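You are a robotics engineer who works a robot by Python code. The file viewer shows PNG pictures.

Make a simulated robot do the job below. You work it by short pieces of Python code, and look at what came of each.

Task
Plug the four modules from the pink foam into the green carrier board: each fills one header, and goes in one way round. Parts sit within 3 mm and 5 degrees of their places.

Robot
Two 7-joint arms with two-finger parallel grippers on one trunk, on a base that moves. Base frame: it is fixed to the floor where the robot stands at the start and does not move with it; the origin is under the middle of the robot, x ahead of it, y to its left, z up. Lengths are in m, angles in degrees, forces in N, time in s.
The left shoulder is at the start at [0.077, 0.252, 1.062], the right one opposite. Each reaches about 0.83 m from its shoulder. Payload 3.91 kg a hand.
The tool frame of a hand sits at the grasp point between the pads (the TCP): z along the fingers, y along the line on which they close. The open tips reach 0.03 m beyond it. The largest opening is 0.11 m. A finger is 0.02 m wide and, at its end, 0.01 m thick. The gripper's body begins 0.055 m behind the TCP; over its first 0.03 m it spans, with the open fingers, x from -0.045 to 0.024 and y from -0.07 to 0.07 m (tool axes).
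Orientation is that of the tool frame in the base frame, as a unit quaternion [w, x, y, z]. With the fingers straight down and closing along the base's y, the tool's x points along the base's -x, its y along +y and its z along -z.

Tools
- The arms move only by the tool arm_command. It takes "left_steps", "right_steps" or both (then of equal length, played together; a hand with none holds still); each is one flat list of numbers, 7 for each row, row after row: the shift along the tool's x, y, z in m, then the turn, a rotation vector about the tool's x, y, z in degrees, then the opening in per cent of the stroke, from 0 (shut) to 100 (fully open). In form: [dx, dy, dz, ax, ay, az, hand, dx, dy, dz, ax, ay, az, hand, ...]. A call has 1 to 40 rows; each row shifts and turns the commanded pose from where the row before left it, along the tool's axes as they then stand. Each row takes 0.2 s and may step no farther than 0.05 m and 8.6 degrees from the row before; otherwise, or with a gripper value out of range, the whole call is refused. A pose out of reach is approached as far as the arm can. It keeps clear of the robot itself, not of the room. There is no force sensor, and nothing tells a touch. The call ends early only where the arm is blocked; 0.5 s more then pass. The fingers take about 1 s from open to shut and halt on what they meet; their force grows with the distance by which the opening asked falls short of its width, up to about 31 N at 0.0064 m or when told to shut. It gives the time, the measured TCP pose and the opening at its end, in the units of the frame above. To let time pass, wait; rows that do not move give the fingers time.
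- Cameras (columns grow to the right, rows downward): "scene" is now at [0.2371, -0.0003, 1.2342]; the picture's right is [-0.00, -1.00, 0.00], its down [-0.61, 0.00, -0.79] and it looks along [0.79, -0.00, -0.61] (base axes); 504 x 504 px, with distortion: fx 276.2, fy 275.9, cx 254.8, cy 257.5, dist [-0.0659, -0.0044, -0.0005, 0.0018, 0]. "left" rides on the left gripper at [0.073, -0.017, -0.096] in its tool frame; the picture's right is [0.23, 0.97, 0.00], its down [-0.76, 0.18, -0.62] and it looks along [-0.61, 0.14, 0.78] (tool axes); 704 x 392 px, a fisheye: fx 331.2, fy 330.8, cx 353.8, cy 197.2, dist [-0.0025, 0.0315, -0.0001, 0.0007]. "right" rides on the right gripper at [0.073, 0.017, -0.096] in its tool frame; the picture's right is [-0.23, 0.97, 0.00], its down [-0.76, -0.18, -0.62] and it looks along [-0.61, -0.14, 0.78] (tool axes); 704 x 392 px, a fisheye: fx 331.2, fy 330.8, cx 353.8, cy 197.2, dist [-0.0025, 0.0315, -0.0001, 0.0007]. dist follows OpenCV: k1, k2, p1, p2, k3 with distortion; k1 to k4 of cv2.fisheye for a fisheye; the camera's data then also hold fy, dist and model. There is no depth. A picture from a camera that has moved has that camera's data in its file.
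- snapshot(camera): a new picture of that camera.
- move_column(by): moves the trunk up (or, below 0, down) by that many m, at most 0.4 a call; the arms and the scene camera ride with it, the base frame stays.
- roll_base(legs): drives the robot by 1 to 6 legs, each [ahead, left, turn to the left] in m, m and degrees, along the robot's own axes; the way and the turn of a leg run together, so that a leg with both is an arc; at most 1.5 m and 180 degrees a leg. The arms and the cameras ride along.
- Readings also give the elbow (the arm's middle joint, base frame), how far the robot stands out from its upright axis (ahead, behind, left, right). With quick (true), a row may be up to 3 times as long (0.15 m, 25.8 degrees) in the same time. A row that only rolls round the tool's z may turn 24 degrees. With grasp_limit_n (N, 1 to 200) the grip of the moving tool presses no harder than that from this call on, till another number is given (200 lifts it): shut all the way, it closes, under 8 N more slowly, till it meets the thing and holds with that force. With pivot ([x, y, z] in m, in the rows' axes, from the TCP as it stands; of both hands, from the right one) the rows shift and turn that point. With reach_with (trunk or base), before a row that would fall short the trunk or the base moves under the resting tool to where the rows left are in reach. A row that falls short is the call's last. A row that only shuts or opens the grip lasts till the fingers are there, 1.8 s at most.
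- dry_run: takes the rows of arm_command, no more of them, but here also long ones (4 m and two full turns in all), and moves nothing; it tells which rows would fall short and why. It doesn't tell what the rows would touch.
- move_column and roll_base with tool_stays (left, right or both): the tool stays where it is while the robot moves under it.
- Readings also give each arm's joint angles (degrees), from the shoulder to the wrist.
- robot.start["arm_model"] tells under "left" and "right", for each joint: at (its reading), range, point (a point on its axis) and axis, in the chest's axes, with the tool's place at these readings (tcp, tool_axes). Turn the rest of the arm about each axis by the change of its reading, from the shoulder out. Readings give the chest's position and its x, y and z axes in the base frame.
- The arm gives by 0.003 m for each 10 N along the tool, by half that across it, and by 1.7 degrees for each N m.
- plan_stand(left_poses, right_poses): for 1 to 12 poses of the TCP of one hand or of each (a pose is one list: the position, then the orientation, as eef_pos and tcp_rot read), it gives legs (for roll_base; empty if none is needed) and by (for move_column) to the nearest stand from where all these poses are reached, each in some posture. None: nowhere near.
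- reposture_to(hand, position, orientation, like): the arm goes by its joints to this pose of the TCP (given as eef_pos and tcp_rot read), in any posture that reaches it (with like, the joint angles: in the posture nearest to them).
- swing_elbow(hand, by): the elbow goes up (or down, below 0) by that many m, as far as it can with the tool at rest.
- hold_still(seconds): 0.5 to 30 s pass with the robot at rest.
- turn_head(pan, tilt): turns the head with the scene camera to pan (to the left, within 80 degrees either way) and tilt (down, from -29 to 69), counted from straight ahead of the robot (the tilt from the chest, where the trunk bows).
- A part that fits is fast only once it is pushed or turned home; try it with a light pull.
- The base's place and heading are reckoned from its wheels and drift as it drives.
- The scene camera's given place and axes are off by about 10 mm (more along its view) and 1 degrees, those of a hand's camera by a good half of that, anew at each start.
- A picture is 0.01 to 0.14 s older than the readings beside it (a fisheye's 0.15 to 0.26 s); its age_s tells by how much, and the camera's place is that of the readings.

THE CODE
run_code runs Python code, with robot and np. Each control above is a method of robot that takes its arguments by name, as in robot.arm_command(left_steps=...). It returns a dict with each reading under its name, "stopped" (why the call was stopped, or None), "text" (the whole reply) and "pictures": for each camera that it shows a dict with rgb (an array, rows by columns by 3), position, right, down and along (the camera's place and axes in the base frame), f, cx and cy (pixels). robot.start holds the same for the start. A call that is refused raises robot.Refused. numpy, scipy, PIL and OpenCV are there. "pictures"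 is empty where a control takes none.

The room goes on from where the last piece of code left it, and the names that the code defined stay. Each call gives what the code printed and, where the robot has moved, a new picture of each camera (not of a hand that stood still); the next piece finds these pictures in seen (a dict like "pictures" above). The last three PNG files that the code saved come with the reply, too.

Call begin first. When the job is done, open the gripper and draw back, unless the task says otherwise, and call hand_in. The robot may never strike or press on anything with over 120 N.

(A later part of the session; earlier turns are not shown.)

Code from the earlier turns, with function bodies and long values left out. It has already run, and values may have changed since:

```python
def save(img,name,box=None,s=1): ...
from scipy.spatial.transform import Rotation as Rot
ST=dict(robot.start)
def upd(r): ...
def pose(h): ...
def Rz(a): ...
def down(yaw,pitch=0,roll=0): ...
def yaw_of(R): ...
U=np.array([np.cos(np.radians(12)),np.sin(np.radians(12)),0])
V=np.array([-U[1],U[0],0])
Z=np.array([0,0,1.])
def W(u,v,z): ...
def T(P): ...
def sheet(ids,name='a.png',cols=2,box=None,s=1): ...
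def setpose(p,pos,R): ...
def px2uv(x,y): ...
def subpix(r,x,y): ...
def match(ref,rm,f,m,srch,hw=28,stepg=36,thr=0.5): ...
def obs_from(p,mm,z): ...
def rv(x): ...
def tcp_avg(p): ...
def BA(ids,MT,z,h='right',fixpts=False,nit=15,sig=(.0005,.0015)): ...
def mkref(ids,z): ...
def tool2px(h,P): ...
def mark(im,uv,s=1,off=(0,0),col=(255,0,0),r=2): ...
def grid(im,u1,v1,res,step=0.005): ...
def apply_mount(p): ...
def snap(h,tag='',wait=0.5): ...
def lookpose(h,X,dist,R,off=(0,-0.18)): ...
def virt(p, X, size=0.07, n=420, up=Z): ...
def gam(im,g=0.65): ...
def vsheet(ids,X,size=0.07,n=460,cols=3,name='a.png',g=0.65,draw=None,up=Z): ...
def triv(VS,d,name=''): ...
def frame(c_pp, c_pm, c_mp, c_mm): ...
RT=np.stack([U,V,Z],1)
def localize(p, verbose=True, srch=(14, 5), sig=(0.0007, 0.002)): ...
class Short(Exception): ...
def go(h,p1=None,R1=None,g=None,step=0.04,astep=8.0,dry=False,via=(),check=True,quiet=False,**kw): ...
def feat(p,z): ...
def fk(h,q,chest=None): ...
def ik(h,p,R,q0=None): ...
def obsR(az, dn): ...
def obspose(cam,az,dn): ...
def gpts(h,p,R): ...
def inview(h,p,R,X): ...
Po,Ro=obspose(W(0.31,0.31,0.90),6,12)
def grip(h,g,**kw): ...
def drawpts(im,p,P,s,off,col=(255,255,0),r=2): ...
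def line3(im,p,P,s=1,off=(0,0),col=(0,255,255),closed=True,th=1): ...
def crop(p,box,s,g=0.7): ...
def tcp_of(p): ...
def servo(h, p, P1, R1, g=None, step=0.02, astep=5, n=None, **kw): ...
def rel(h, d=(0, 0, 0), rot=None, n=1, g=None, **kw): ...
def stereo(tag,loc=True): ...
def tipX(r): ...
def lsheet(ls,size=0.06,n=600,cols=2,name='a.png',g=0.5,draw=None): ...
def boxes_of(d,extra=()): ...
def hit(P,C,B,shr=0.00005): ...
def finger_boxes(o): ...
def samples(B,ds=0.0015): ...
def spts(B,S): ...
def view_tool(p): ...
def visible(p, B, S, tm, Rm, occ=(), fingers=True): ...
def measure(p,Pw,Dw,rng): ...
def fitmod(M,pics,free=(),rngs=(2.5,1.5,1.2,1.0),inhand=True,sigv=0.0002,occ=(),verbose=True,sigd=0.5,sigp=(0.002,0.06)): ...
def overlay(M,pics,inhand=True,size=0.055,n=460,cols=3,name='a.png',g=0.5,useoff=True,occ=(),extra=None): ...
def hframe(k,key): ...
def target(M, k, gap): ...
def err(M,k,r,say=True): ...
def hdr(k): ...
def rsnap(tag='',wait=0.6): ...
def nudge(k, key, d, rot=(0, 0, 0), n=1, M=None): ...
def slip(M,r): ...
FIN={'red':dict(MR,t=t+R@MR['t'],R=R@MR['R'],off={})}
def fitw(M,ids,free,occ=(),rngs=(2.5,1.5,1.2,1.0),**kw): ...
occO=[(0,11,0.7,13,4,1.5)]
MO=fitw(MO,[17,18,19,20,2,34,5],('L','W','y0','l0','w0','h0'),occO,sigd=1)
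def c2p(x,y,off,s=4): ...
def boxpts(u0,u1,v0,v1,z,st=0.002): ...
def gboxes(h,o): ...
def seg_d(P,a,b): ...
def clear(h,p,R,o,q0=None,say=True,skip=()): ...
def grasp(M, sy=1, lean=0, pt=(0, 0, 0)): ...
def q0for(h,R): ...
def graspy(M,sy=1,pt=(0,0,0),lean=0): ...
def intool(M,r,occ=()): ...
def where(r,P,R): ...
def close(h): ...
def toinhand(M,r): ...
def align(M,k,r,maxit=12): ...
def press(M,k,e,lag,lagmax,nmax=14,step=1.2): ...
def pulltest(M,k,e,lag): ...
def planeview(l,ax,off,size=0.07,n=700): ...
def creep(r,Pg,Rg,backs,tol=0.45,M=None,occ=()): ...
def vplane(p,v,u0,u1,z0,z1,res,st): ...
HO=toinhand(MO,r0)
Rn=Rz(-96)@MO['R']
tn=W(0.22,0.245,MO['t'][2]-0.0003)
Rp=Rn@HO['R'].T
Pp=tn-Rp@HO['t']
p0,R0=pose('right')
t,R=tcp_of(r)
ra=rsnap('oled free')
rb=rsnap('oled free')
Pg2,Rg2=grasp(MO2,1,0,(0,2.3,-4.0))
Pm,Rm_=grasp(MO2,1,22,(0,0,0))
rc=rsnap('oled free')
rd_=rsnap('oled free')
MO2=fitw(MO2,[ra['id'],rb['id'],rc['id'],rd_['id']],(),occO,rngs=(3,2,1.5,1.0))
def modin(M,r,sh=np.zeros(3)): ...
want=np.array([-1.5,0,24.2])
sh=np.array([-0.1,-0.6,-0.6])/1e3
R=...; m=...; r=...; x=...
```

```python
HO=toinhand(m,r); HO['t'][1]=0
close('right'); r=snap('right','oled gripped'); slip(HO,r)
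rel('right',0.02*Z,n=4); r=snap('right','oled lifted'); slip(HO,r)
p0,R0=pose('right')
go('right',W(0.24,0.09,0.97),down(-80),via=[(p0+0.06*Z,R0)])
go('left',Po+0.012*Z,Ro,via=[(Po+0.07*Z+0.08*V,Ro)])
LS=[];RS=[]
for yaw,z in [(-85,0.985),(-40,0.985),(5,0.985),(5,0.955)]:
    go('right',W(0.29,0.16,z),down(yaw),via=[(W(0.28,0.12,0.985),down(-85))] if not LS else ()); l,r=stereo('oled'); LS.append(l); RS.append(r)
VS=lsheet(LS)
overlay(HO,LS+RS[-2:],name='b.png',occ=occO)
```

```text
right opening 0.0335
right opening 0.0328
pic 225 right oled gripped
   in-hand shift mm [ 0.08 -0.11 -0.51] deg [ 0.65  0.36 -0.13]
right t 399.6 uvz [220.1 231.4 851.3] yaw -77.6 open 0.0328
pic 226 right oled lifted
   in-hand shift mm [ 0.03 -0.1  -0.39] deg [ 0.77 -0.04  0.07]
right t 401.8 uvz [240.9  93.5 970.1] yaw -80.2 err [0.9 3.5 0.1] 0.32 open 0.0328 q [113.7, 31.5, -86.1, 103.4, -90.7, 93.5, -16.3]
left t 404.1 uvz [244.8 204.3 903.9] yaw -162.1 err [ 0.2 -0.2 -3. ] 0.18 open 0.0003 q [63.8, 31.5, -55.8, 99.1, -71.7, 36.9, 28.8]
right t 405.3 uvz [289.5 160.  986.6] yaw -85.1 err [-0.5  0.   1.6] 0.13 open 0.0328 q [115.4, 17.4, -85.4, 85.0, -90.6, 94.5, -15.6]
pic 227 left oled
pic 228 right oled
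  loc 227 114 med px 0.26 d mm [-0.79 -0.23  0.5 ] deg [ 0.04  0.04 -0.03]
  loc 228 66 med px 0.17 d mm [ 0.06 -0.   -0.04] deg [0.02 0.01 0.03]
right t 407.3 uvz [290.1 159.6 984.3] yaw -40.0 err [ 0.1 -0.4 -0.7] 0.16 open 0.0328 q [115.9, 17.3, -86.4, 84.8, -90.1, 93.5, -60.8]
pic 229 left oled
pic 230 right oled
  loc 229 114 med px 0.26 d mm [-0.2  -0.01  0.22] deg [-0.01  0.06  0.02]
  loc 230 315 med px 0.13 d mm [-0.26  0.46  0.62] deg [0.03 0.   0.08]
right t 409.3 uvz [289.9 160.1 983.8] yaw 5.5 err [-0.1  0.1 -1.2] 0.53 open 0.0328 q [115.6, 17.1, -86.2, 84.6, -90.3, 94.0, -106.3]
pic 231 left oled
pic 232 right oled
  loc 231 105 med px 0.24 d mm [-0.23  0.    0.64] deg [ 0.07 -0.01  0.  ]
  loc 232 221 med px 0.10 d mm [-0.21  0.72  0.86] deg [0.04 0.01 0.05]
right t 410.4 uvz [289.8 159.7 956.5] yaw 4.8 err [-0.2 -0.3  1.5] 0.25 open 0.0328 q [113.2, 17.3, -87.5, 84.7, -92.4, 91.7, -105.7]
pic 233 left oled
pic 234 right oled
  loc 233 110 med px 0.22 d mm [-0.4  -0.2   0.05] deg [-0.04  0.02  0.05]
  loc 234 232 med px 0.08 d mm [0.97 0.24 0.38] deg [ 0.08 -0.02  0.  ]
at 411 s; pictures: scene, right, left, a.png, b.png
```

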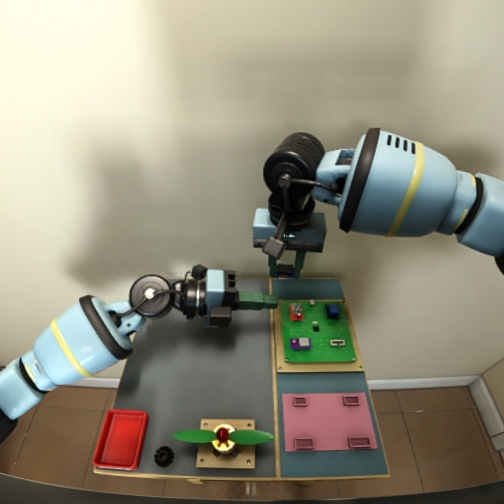

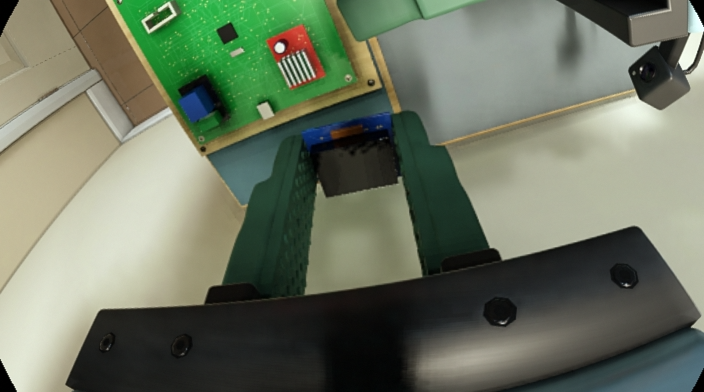

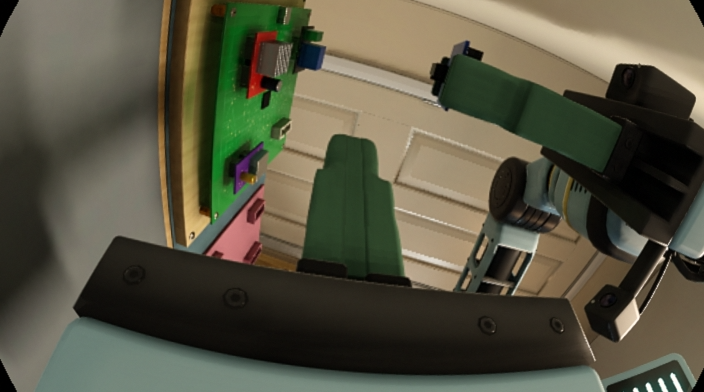

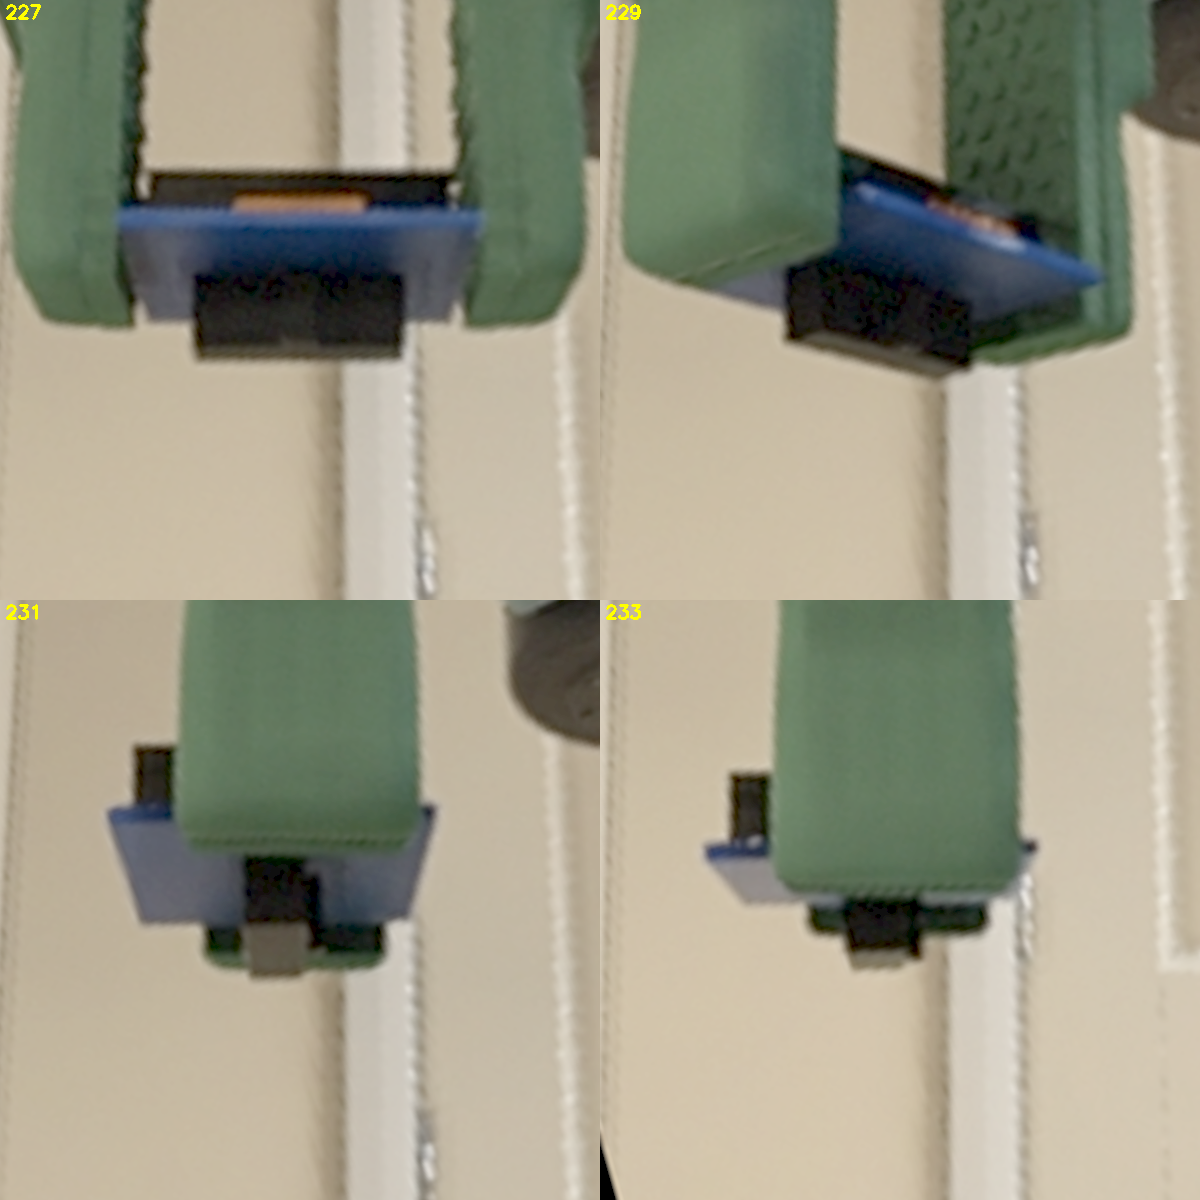

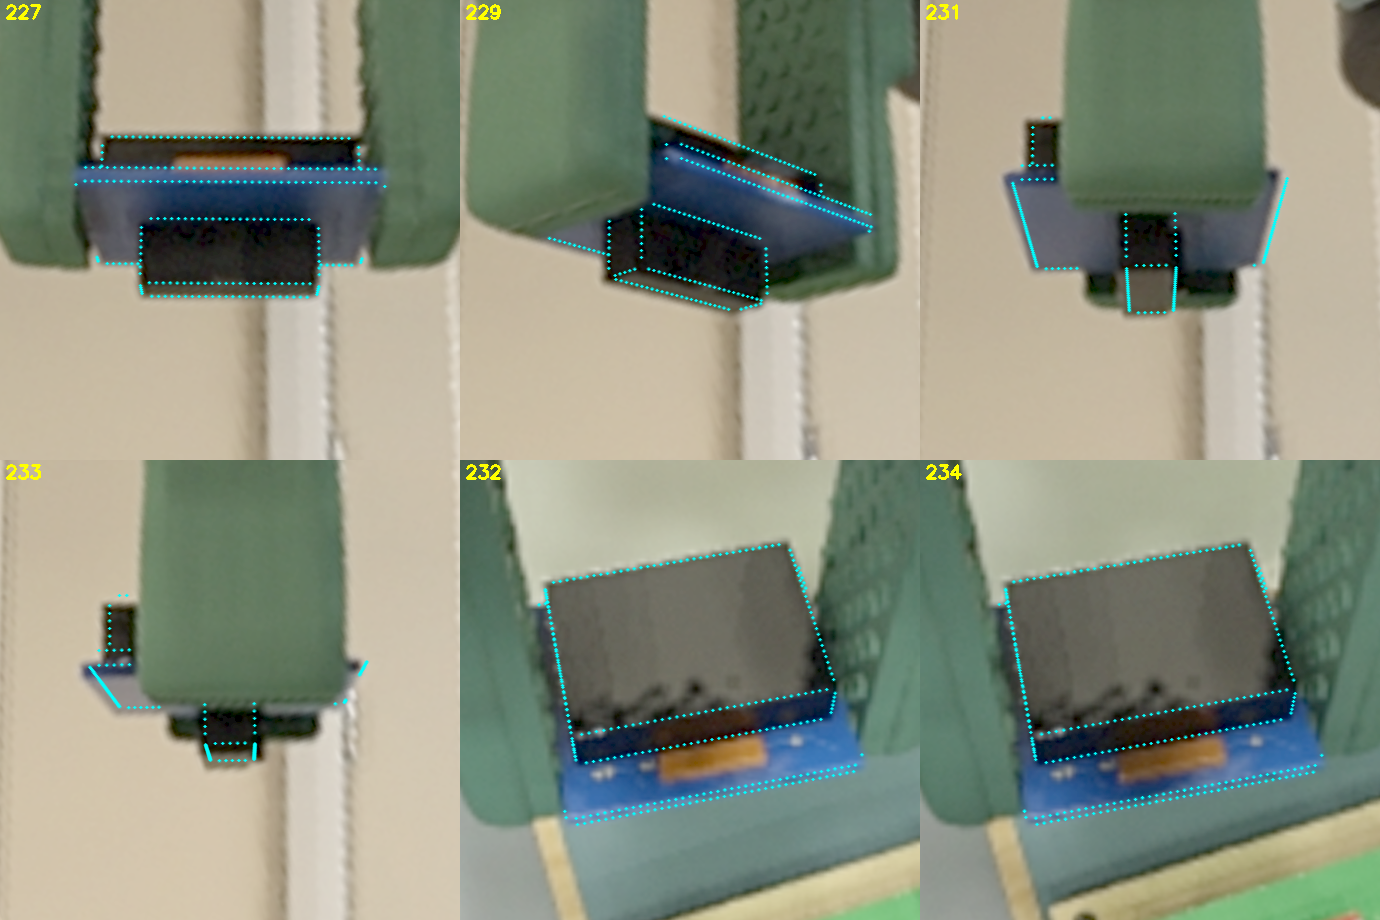

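```python
HO['d']=dict(HO['d'],key=1); HO['t']=HO['t']+np.array([-0.0004,0,0.0003])
picsO=LS+RS
HO=fitmod(HO,picsO,free=('W','pl','pw','ph','y0','l0','w0','h0'),rngs=(1.8,1.5,1.2,1.0),sigd=0.3,occ=occO); print(HO['t'],HO['R'])
P,R=target(HO,'D',0.022); print(T(P),yaw_of(R)); clear('right',P,R,0.033); clear('right',target(HO,'D',-0.008)[0],R,0.043)
go('right',P,R,via=[(W(0.22,0.07,0.94),R)])
l,r=stereo('oled over D'); err(HO,'D',r)
servo('right',r,*target(HO,'D',0.008),step=0.005); l2,r2=stereo('oled over D'); err(HO,'D',r2)
picsO+=[l,r,l2,r2]
HO=fitmod(HO,picsO,rngs=(1.5,1.2,1.0),occ=occO)
overlay(HO,[l,r,l2,r2],extra=hdr('D'),n=640,cols=2,g=0.6,useoff=False,occ=occO)
overlay(HO,LS+RS[-2:],name='b.png',occ=occO)
```

```text
n [123, 110, 45, 30, 103, 120, 120, 119] med px 0.24 dt [-0.01 -0.07  0.19] sd [0.07 0.03 0.09] drot [0.08 0.29 0.08] sd [0.15 0.12 0.11]
{'W': 29.7, 'pl': 20.87, 'pw': 5.52, 'ph': 7.91, 'y0': -2.15, 'l0': 29.95, 'w0': 21.65, 'h0': 6.5}
{227: [0.13, 0.16, 0.49], 229: [0.27, 0.05, 0.07], 231: [0.34, 0.01, 0.06], 233: [0.07, -0.05, -0.45], 228: [-0.0, 0.0, -0.0], 230: [-0.0, -0.0, 0.0], 232: [-0.0, 0.0, -0.0], 234: [-0.0, 0.0, -0.0]}
[-0.0023 -0.0001  0.024 ] [[ 0.0019  0.9998 -0.0205]
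 [ 1.     -0.0019  0.0013]
 [ 0.0013 -0.0205 -0.9998]]
[0.1964 0.0571 0.8867] 11.658432346093438
right ik 0.0 [ 106.   40.  -92.  115. -101.   85. -104.] table 57.4 umax 0.253 {'hD': (27.6, 0), 'purple': (29.3, 1)}
right ik 0.0 [ 104.   40.  -95.  114. -104.   82. -104.] table 27.4 umax 0.253 {'wood': (16.9, 0), 'board': (5.8, 0), 'hD': (8.8, 0), 'purple': (19.0, 3)}
right t 412.2 uvz [194.7  57.2 886.2] yaw 11.6 err [-1.7  0.1 -0.5] 0.48 open 0.0328 q [106.0, 40.1, -92.3, 115.1, -100.7, 85.1, -104.3]
pic 235 left oled over D
pic 236 right oled over D
  loc 235 108 med px 0.25 d mm [-0.5   0.15  0.21] deg [-0.    0.06  0.1 ]
  loc 236 122 med px 0.11 d mm [0.43 0.11 0.25] deg [ 0.04 -0.07  0.  ]
  plug end: along 0.11 across 0.76 height 21.81 mm | rot [ 0.48 -0.16 -0.05]
right t 413.6 uvz [196.   57.4 871.7] yaw 11.6 err [-0.4  0.3 -1. ] 0.08 open 0.0328
pic 237 left oled over D
pic 238 right oled over D
  loc 237 94 med px 0.25 d mm [-0.48  0.07  0.49] deg [0.02 0.01 0.08]
  loc 238 124 med px 0.19 d mm [ 0.94 -0.28 -0.03] deg [ 0.03 -0.05  0.01]
  plug end: along 0.15 across 0.15 height 7.02 mm | rot [-0.08 -0.12 -0.05]
n [124, 112, 47, 29, 109, 118, 122, 118, 60, 118, 42, 123] med px 0.29 dt [-0.02 -0.02  0.06] sd [0.04 0.02 0.06] drot [ 0.01 -0.08  0.15] sd [0.12 0.11 0.09]
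{}
{227: [0.14, 0.18, 0.54], 229: [0.26, 0.07, 0.12], 231: [0.34, 0.02, 0.11], 233: [0.1, -0.04, -0.42], 228: [-0.0, -0.0, 0.0], 230: [-0.0, -0.0, 0.0], 232: [-0.0, 0.0, 0.0], 234: [-0.0, -0.0, 0.0], 235: [-0.1, 0.08, -0.38], 236: [0.0, 0.0, -0.0], 237: [-0.14, 0.03, -0.01], 238: [-0.0, -0.0, -0.0]}
at 414 s; pictures: scene, right, a.png, b.png
```

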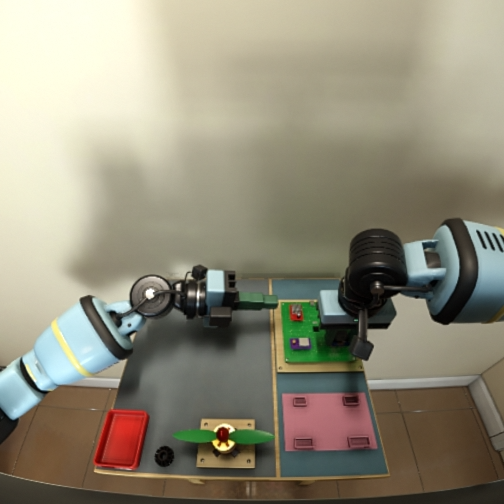

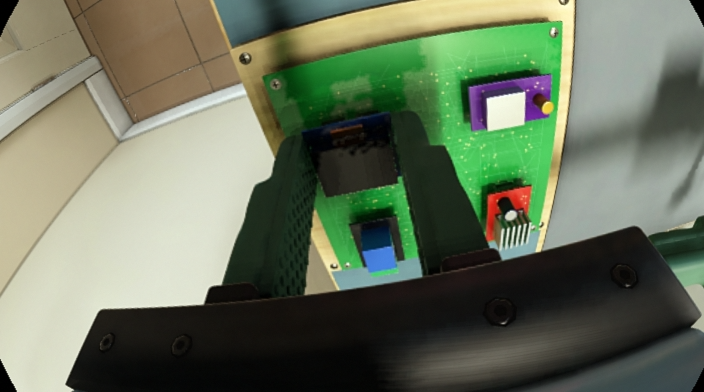

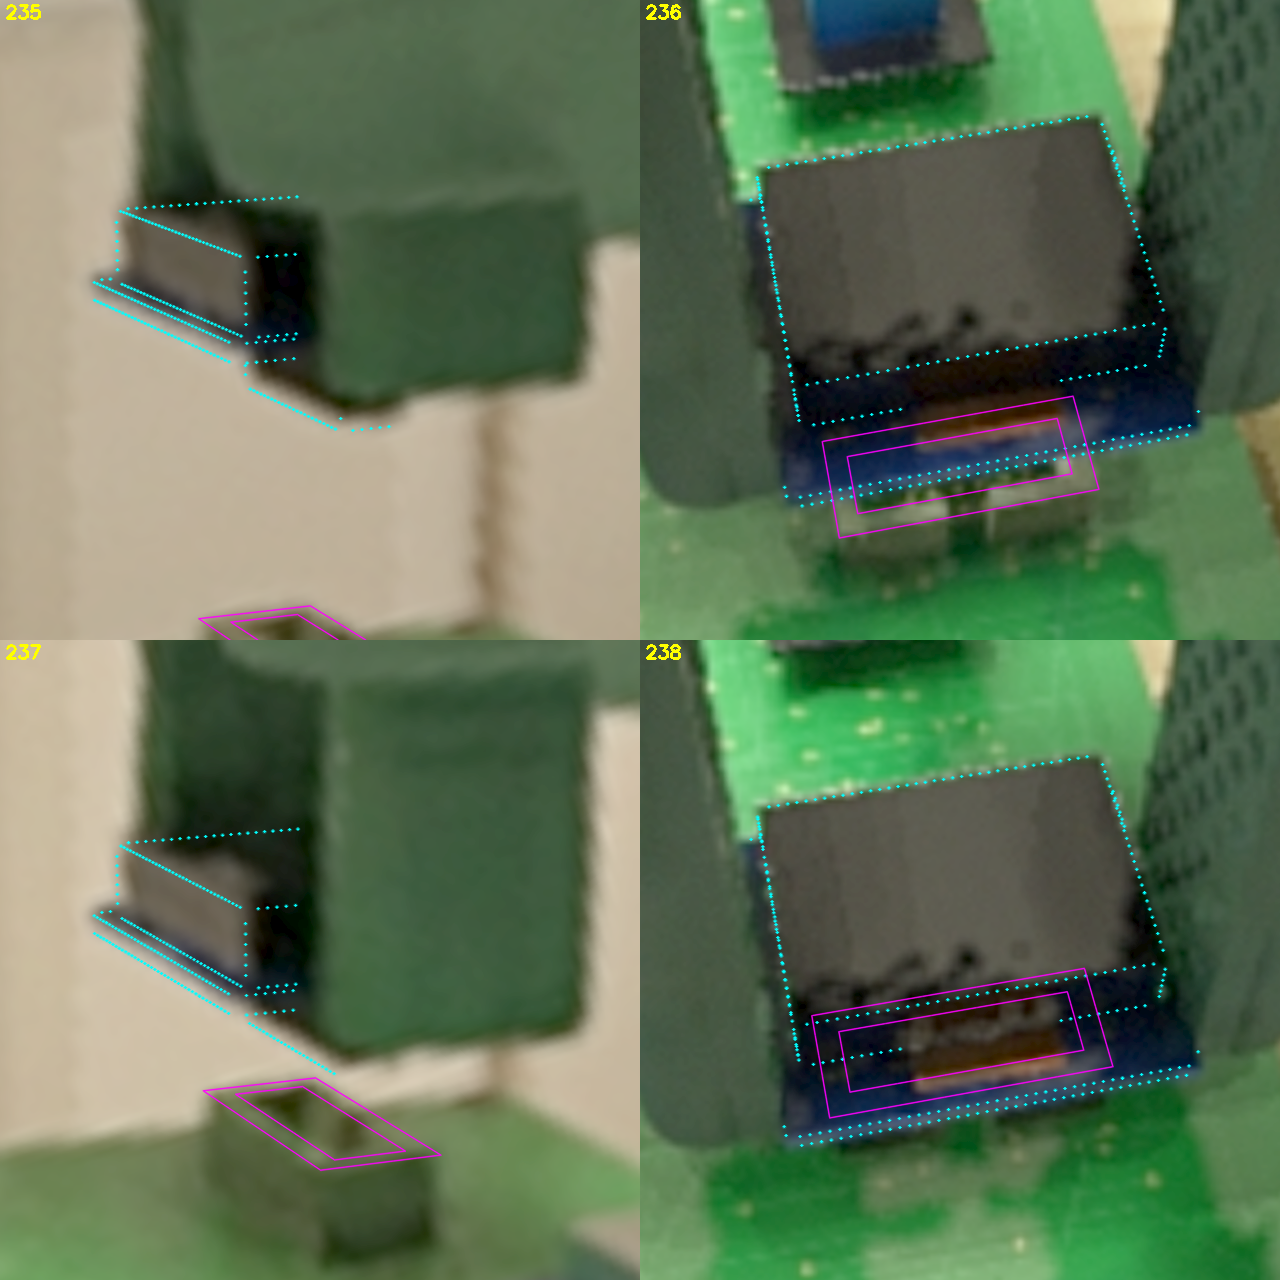

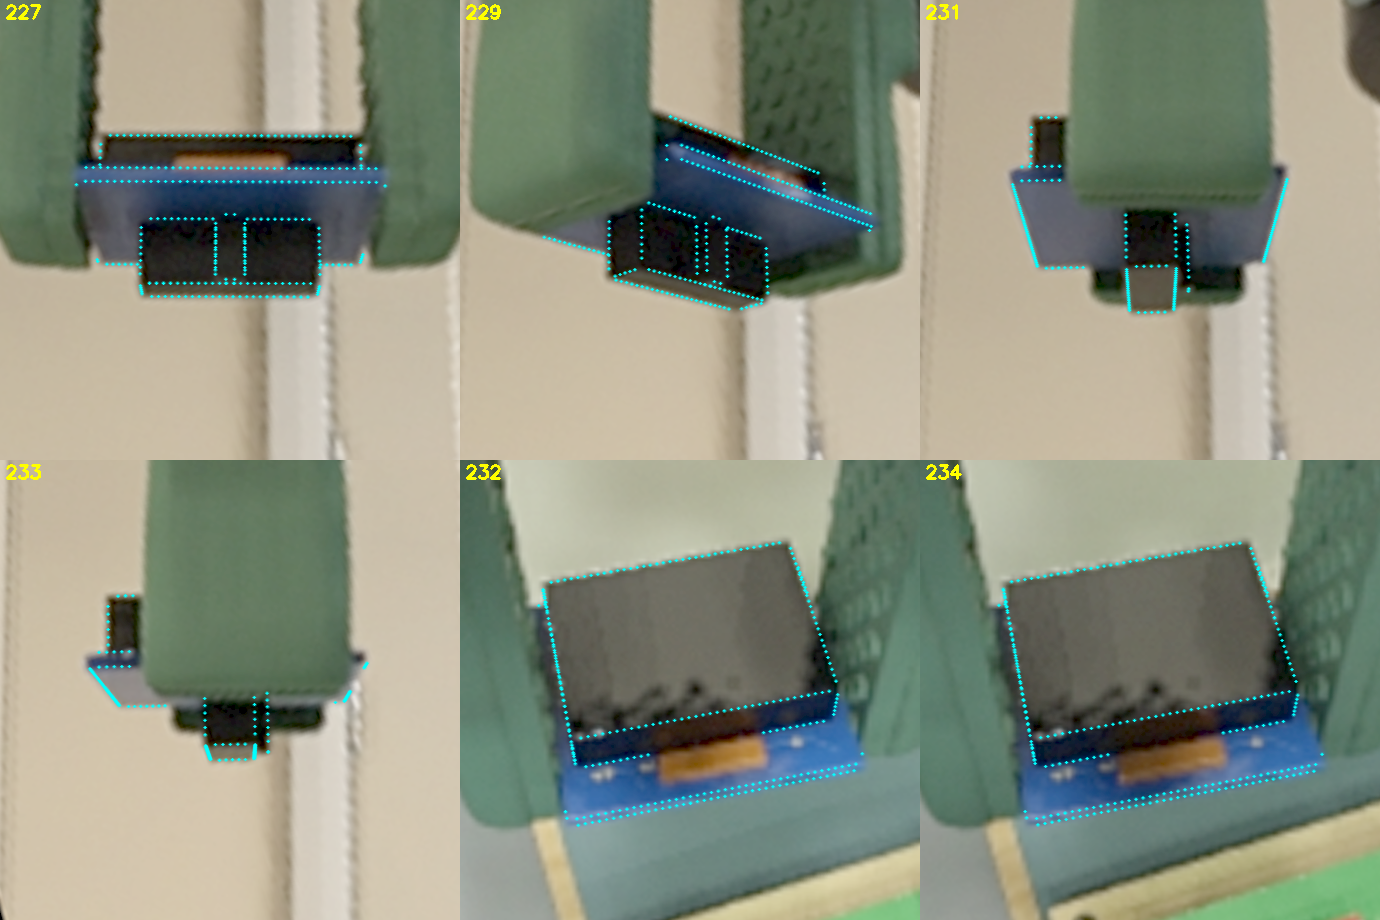

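```python
r,e=align(HO,'D',r2); slip(HO,r)
assert abs(e[0])<0.3 and abs(e[1])<0.2 and e[2]<1.2
r,e,lag=press(HO,'D',e,0,7.3,nmax=16)
l,r=stereo('D in')
overlay(HO,[l,r],extra=hdr('D'),n=640,cols=2,g=0.6,useoff=False,occ=occO)
```

```text
plug end: along 0.14 across 0.13 height 6.96 mm | rot [-0.06 -0.19  0.1 ]
pic 239 right 
  plug end: along 0.05 across 0.15 height 4.01 mm | rot [-0.04 -0.14  0.08]
pic 240 right 
  plug end: along -0.11 across -0.61 height 2.43 mm | rot [-0.02 -0.2   0.1 ]
pic 241 right 
  plug end: along 0.37 across 0.31 height 0.92 mm | rot [-0.   -0.2   0.14]
pic 242 right 
  plug end: along 0.34 across -0.74 height 1.00 mm | rot [-0.   -0.17  0.14]
pic 243 right 
  plug end: along 0.33 across -0.72 height 0.96 mm | rot [-0.02 -0.17  0.13]
pic 244 right 
  plug end: along 0.29 across 0.34 height 0.85 mm | rot [-0.04 -0.18  0.11]
pic 245 right 
  plug end: along 0.20 across -0.27 height 0.29 mm | rot [-0.02 -0.19  0.11]
pic 246 right 
  plug end: along -0.51 across 0.09 height 0.39 mm | rot [-0.08 -0.19  0.1 ]
pic 247 right 
  plug end: along 0.27 across 0.66 height 0.37 mm | rot [-0.08 -0.19  0.09]
pic 248 right 
  plug end: along 0.01 across -0.44 height 0.28 mm | rot [-0.05 -0.24  0.12]
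pic 249 right 
  plug end: along -0.16 across 0.60 height 0.28 mm | rot [-0.09 -0.2   0.08]
pic 250 right 
  plug end: along 0.02 across 0.51 height 0.29 mm | rot [-0.15 -0.21  0.12]
   in-hand shift mm [ 0.09  0.12 -0.27] deg [-0.09 -0.91  0.68]
Traceback (most recent call last):
  File "code83", line 3, in <module>
    assert abs(e[0])<0.3 and abs(e[1])<0.2 and e[2]<1.2
           ^^^^^^^^^^^^^^^^^^^^^^^^^^^^^^^^^^^^^^^^^^^^
AssertionError
at 429 s; pictures: scene, right
```

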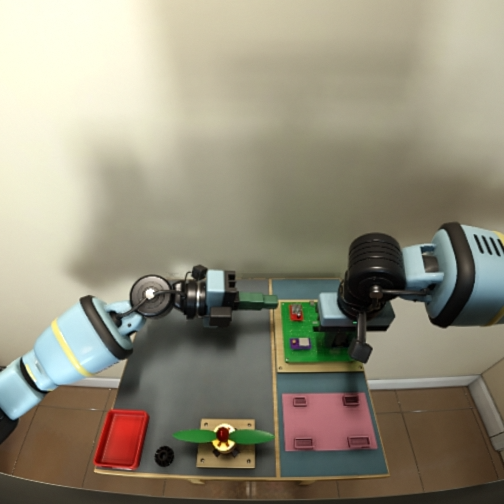

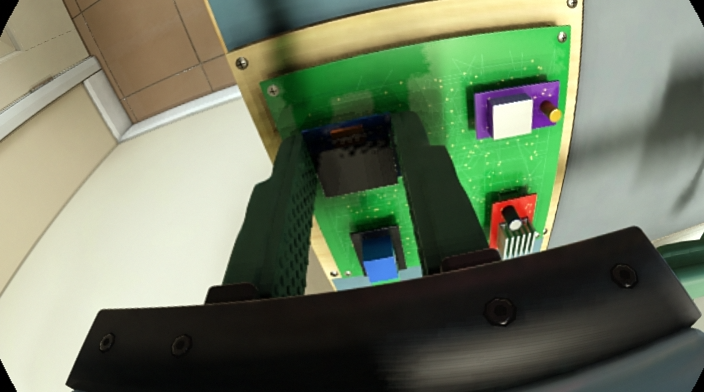

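```python
for it in range(8):
    if abs(e[1])<0.3 and abs(e[0])<0.35: break
    nudge('D',1,[-np.clip(0.3*e[0],-.12,.12),-np.clip(0.3*e[1],-.12,.12),0],M=HO,n=2); r=rsnap(); e,a=err(HO,'D',r)
print(e)
```

```text
pic 251 right 
  plug end: along -0.08 across -0.11 height 0.29 mm | rot [-0.07 -0.17  0.11]
[-0.0841 -0.1095  0.2885]
at 430 s; pictures: scene
```

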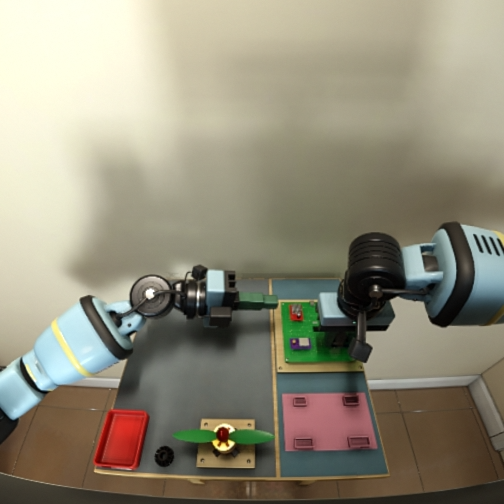

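```python
r,e,lag=press(HO,'D',e,0,7.5,nmax=16)
l,r=stereo('D in')
overlay(HO,[l,r],extra=hdr('D'),n=640,cols=2,g=0.6,useoff=False,occ=occO)
```

```text
pic 252 right 
  plug end: along -0.10 across -0.15 height -0.74 mm | rot [-0.13 -0.2   0.1 ]
   in-hand shift mm [ 0.09  0.08 -0.22] deg [-0.22 -0.81  0.8 ]
lag mm 0.17
pic 253 right 
  plug end: along -0.03 across -0.20 height -1.69 mm | rot [ 0.13 -0.34  0.18]
   in-hand shift mm [ 0.17  0.18 -0.37] deg [-0.09 -0.84  0.8 ]
lag mm 0.42
pic 254 right 
  plug end: along -0.01 across -0.20 height -1.72 mm | rot [ 0.14 -0.18  0.1 ]
   in-hand shift mm [ 0.1   0.11 -0.27] deg [-0.06 -0.7   0.72]
lag mm 1.59
pic 255 right 
  plug end: along -0.02 across -0.14 height -1.98 mm | rot [ 0.14 -0.13  0.11]
   in-hand shift mm [ 0.19  0.15 -0.39] deg [ 0.01 -0.68  0.7 ]
lag mm 2.53
pic 256 right 
  plug end: along 0.01 across -0.14 height -2.27 mm | rot [-0.06 -0.16  0.11]
   in-hand shift mm [ 0.08  0.09 -0.24] deg [-0.15 -0.73  0.65]
lag mm 3.44
pic 257 right 
  plug end: along 0.11 across -0.16 height -3.05 mm | rot [-0.13 -0.2   0.06]
   in-hand shift mm [ 0.16  0.11 -0.33] deg [-0.1  -0.73  0.72]
lag mm 3.86
pic 258 right 
  plug end: along 0.12 across -0.15 height -3.24 mm | rot [-0.11 -0.17  0.07]
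   in-hand shift mm [ 0.19  0.14 -0.38] deg [ 0.04 -0.72  0.66]
lag mm 4.87
pic 259 right 
  plug end: along 0.20 across -0.19 height -4.00 mm | rot [ 0.06 -0.18  0.12]
   in-hand shift mm [ 0.18  0.12 -0.36] deg [-0.08 -0.76  0.69]
lag mm 5.31
pic 260 right 
  plug end: along 0.26 across -0.16 height -4.44 mm | rot [ 0.01 -0.15  0.11]
   in-hand shift mm [ 0.31  0.14 -0.53] deg [-0.05 -0.59  0.91]
lag mm 6.07
pic 261 right 
  plug end: along 0.30 across -0.20 height -7.43 mm | rot [-0.18 -0.2   0.05]
   in-hand shift mm [ 0.15  0.13 -0.32] deg [-0.08 -0.67  0.56]
lag mm 4.29
pic 262 right 
  plug end: along 0.28 across -0.20 height -8.33 mm | rot [-0.14 -0.18  0.07]
   in-hand shift mm [ 0.17  0.1  -0.37] deg [-0.08 -0.81  0.68]
lag mm 4.58
pic 263 right 
  plug end: along 0.28 across -0.19 height -8.34 mm | rot [-0.15 -0.15  0.06]
   in-hand shift mm [ 0.09  0.07 -0.28] deg [-0.21 -0.74  0.73]
lag mm 5.77
pic 264 right 
  plug end: along 0.27 across -0.20 height -8.35 mm | rot [ 0.03 -0.12  0.1 ]
   in-hand shift mm [ 0.22  0.14 -0.44] deg [-0.19 -0.77  0.75]
lag mm 6.96
pic 265 right 
  plug end: along 0.28 across -0.20 height -8.39 mm | rot [-0.18 -0.24  0.12]
   in-hand shift mm [ 0.14  0.1  -0.34] deg [-0.05 -0.78  0.67]
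lag mm 8.12
pic 266 left D in
pic 267 right D in
  loc 266 95 med px 0.20 d mm [-0.41  0.47  0.07] deg [0.02 0.05 0.06]
  loc 267 134 med px 0.18 d mm [ 0.48  0.11 -0.53] deg [-0.09 -0.05 -0.  ]
at 447 s; pictures: scene, right, a.png
```

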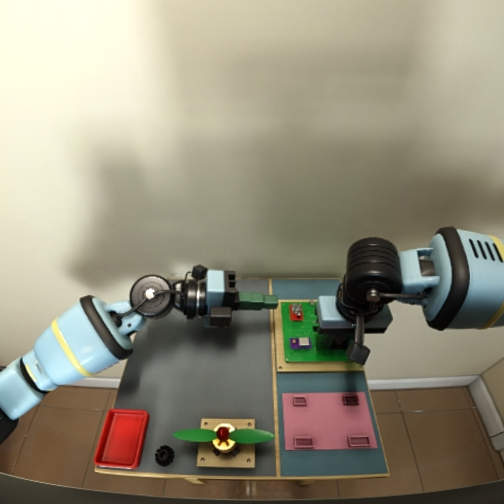

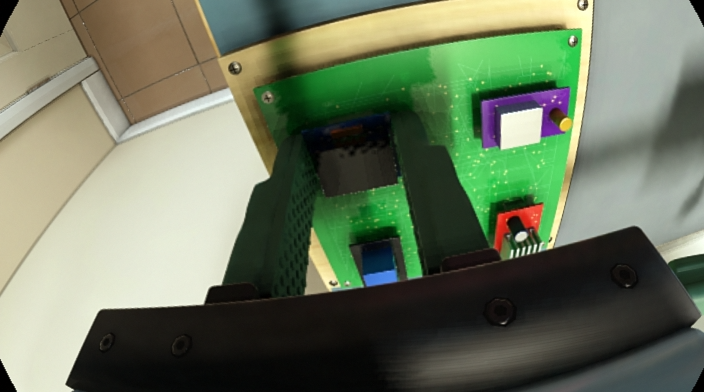

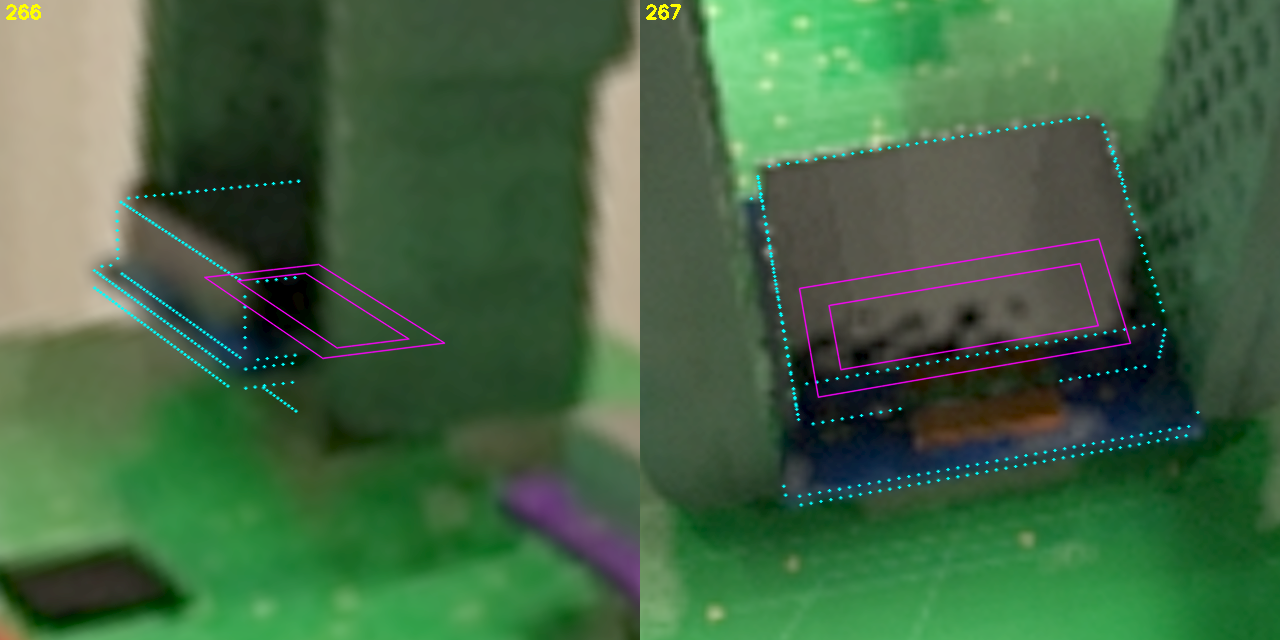

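```python
r,e,lag=pulltest(HO,'D',e,lag)
assert e[2]<-7.9
t,R=tcp_of(r); FIN['oled']=dict(HO,t=t+R@HO['t'],R=R@HO['R'],off={})
grip('right',39)
rel('right',0.02*Z,n=3); rel('right',0.04*Z,n=3)
lf,_=stereo('final')
go('left',W(0.22,0.48,1.03),obsR(6,35),via=[(Po+0.07*Z+0.08*V,Ro)])
grip('right',100)
Xb=W(0.232,0.093,0.83); FP=[]
for yaw,pit,d in [(12,-15,0.22),(12,10,0.22),(-50,0,0.22),(-110,-10,0.22)]:
    R=down(yaw,pit); P=lookpose('right',Xb,d,R,off=(0.05,-0.22)); P[2]=max(P[2],0.92)
    go('right',P,R); FP.append(rsnap('final'))
for n_,k in (('red','A'),('relay','B'),('purple','C'),('oled','D')):
    M=FIN[n_]; m=fitmod(M,FP,inhand=False,occ=M.get('occ',()),rngs=(2,1.5,1.0),verbose=False); c,Rh=hframe(k,M['d']['key'])
    print(n_,k,'board top vs header rim centre (mm)',((m['t']-c)@Rh*1e3).round(2),'rot',np.degrees(Rot.from_matrix(Rh.T@m['R']).as_rotvec()).round(2))
sheet([p['id'] for p in FP],box=(170,0,560,290),s=1.8)
```

```text
pic 268 right 
  plug end: along 0.28 across -0.20 height -8.40 mm | rot [ 0.09 -0.21  0.17]
lag mm 1.99
pic 269 right 
  plug end: along 0.26 across -0.20 height -8.38 mm | rot [ 0.12 -0.25  0.16]
lag mm 0.01
pic 270 right 
  plug end: along 0.27 across -0.18 height -8.37 mm | rot [ 0.14 -0.23  0.15]
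lag mm -0.98
pic 271 right 
  plug end: along 0.25 across -0.19 height -8.35 mm | rot [ 0.04 -0.14  0.08]
lag mm -1.76
pic 272 right 
  plug end: along 0.26 across -0.20 height -8.34 mm | rot [ 0.14 -0.09  0.13]
lag mm 1.05
right opening 0.0429
right t 455.5 uvz [197.5  57.1 876.8] yaw 11.7 open 0.0429
right t 456.6 uvz [196.   58.4 914.9] yaw 11.7 open 0.0429
pic 273 left final
pic 274 right final
  loc 273 100 med px 0.25 d mm [-0.26 -0.29  0.51] deg [-0.04 -0.01  0.05]
  loc 274 188 med px 0.11 d mm [ 0.57 -0.34  0.22] deg [ 0.03  0.07 -0.02]
left t 459.4 uvz [ 219.7  478.6 1029.4] yaw -162.0 err [-0.3 -1.4 -0.6] 0.14 open 0.0003 q [72.7, 69.9, -40.8, 109.1, -56.1, 67.9, 34.1]
right opening 0.1095
right t 461.3 uvz [173.1  87.  927.5] yaw 11.8 err [ 1.9 -1.1  1.1] 0.28 open 0.1095 q [110.5, 37.6, -92.3, 128.2, -111.3, 88.5, -88.9]
pic 275 right final
right t 463.1 uvz [216.5  87.  944.2] yaw 12.0 err [-1.1 -1.1  1.2] 0.23 open 0.1095 q [110.8, 31.8, -87.2, 101.8, -84.5, 94.4, -109.9]
pic 276 right final
right t 465.6 uvz [211.5 121.3 938.9] yaw -50.1 err [-0.3  0.7  0.1] 0.49 open 0.1095 q [111.7, 28.4, -89.4, 107.5, -93.6, 90.3, -39.2]
pic 277 right final
right t 468.1 uvz [256.1 140.1 930.7] yaw -110.2 err [ 0.6  0.3 -0.6] 0.61 open 0.1095 q [111.9, 17.3, -91.2, 87.6, -90.5, 97.4, 12.6]
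pic 278 right final
red A board top vs header rim centre (mm) [-0.41 -0.01  1.21] rot [-0.4   0.97  0.8 ]
relay B board top vs header rim centre (mm) [-0.09 -0.04  1.53] rot [-0.01  0.49 -0.12]
purple C board top vs header rim centre (mm) [ 0.29 -0.16  1.58] rot [-0.63 -0.29  0.98]
oled D board top vs header rim centre (mm) [0.15 0.26 1.46] rot [ 0.1  -0.68  0.04]
at 469 s; pictures: scene, right, left, a.png
```

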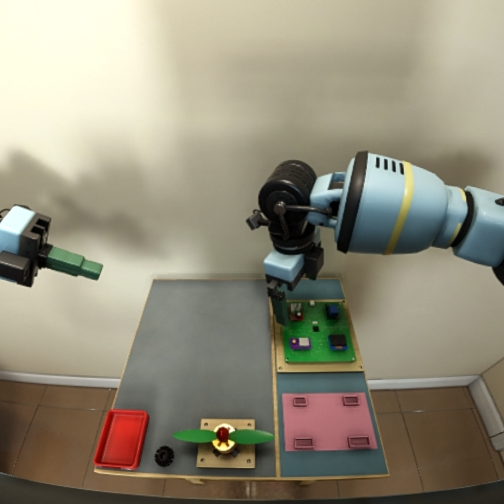

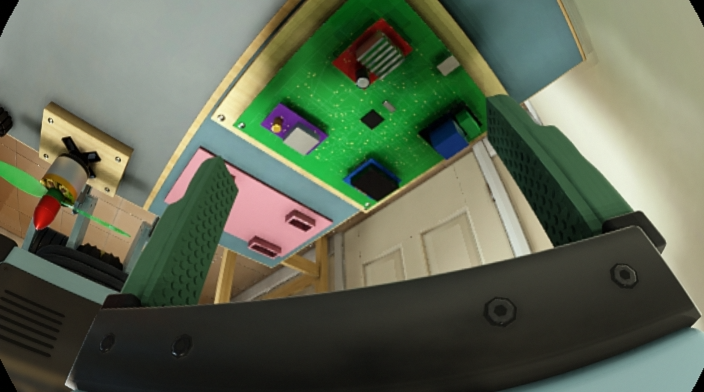

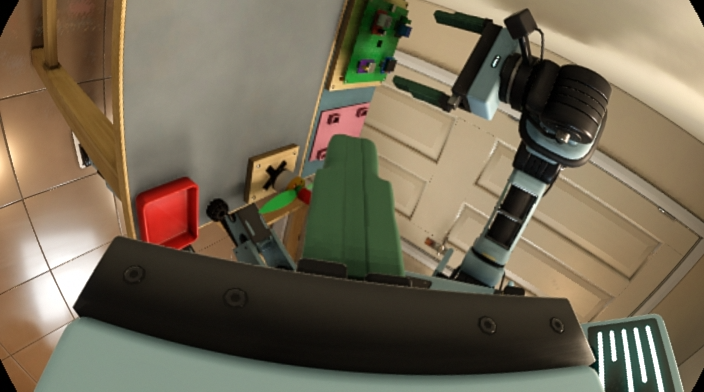

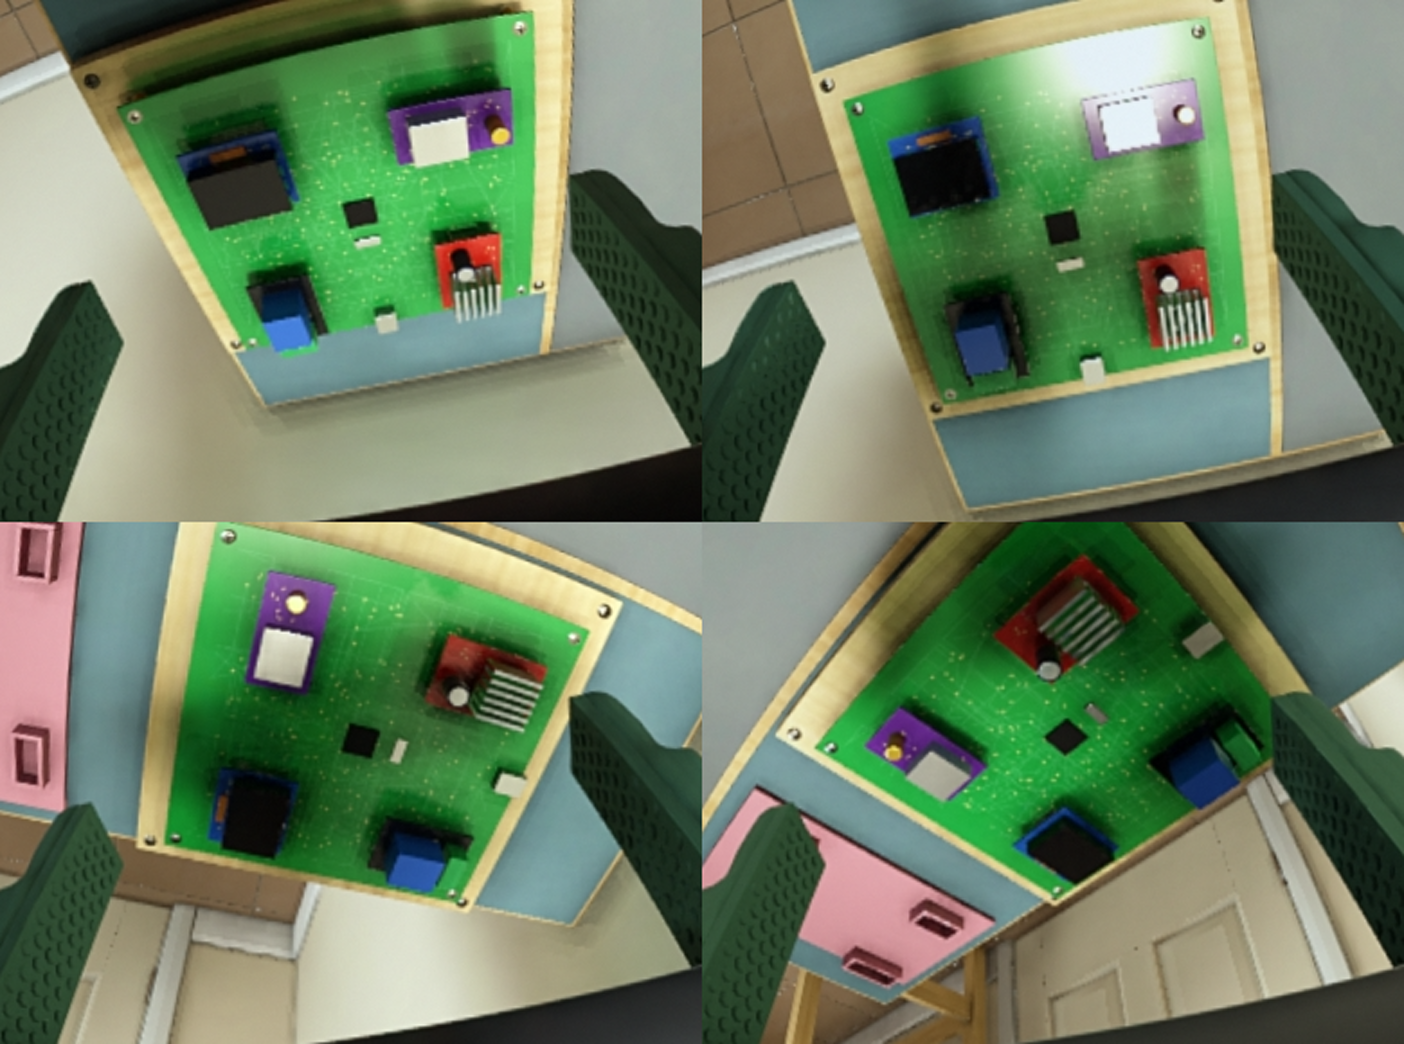

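```python
go('right',W(0.15,-0.14,1.02),down(-20),via=[(W(0.21,0.08,1.0),down(-80))])
go('left',W(0.18,0.48,1.06),obsR(6,50),g=100)
upd(robot.hold_still(seconds=2)); print(ST['left_opening'],ST['right_opening'])
s=robot.snapshot(camera='scene')['pictures']['scene']; save(s['rgb'],'a.png',(80,260,410,490),4)
```

```text
right t 471.6 uvz [ 150.8 -140.4 1018.3] yaw -19.6 err [ 0.8 -0.4 -1.7] 0.45 open 0.1095 q [116.4, 74.7, -79.9, 124.2, -83.5, 98.9, -98.6]
left t 472.5 uvz [ 180.3  481.  1060.2] yaw -161.8 err [0.3 1.  0.2] 0.25 open 0.0977 q [82.8, 72.6, -41.4, 118.8, -64.4, 78.5, 50.4]
0.1101 0.1095
at 475 s; pictures: scene, right, left, a.png
```

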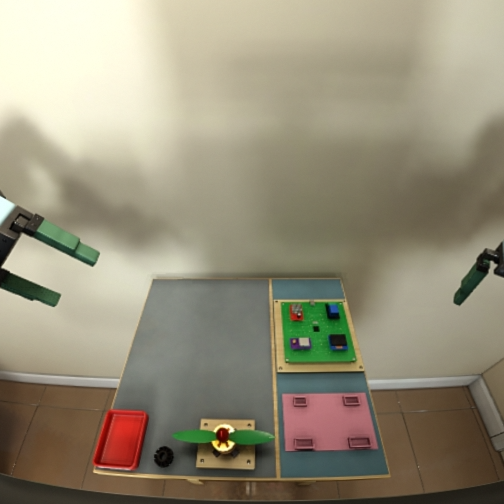

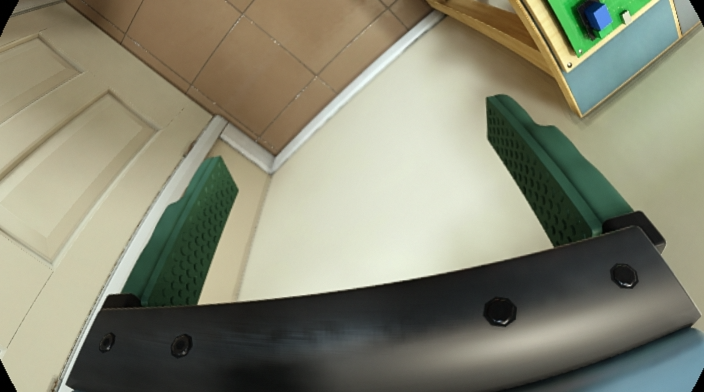

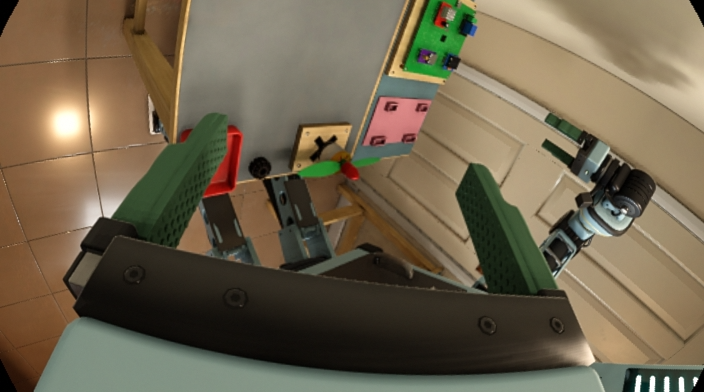

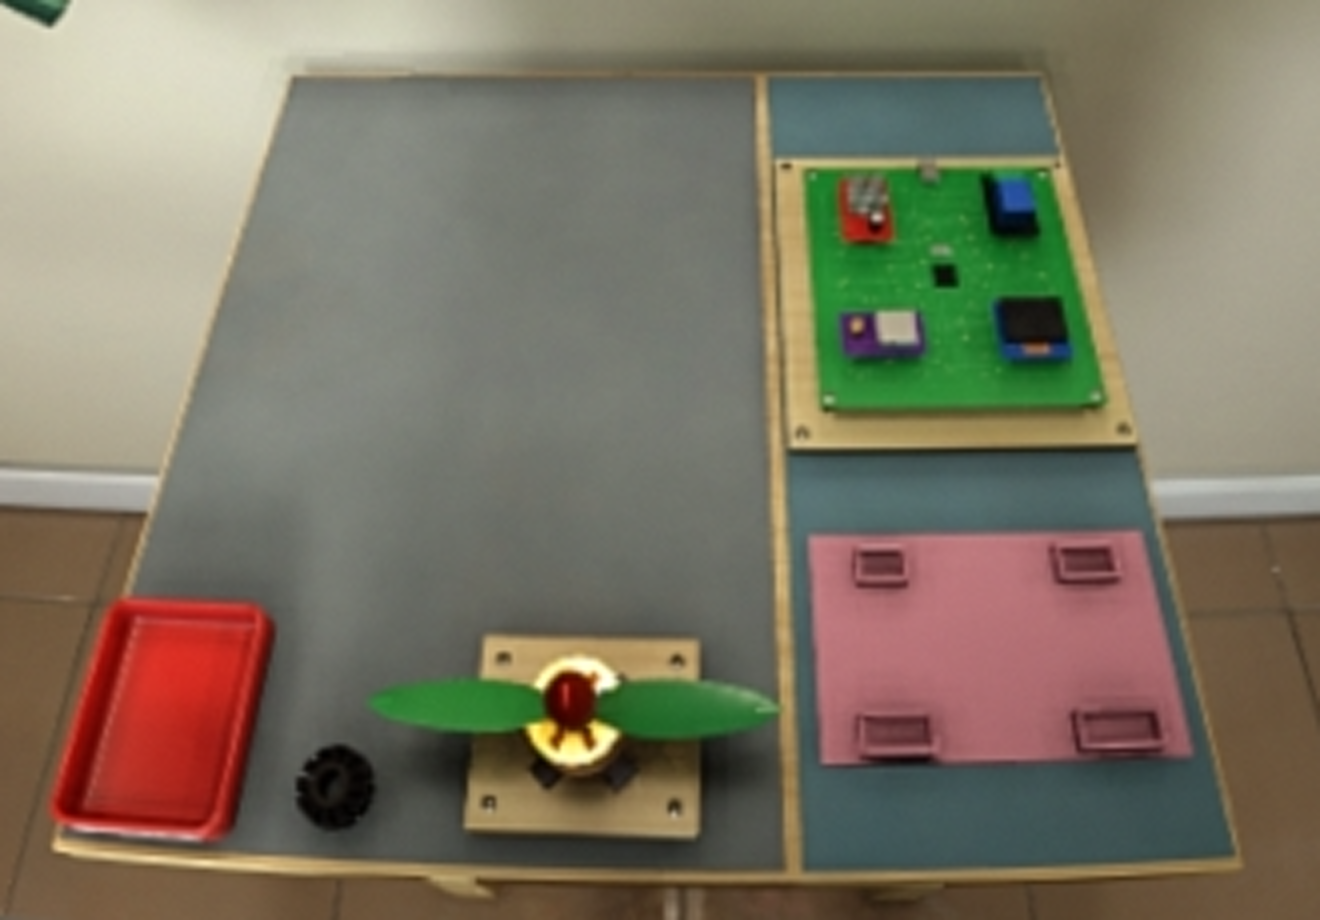

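Request:
hand_in()

```text
Handed in.
```

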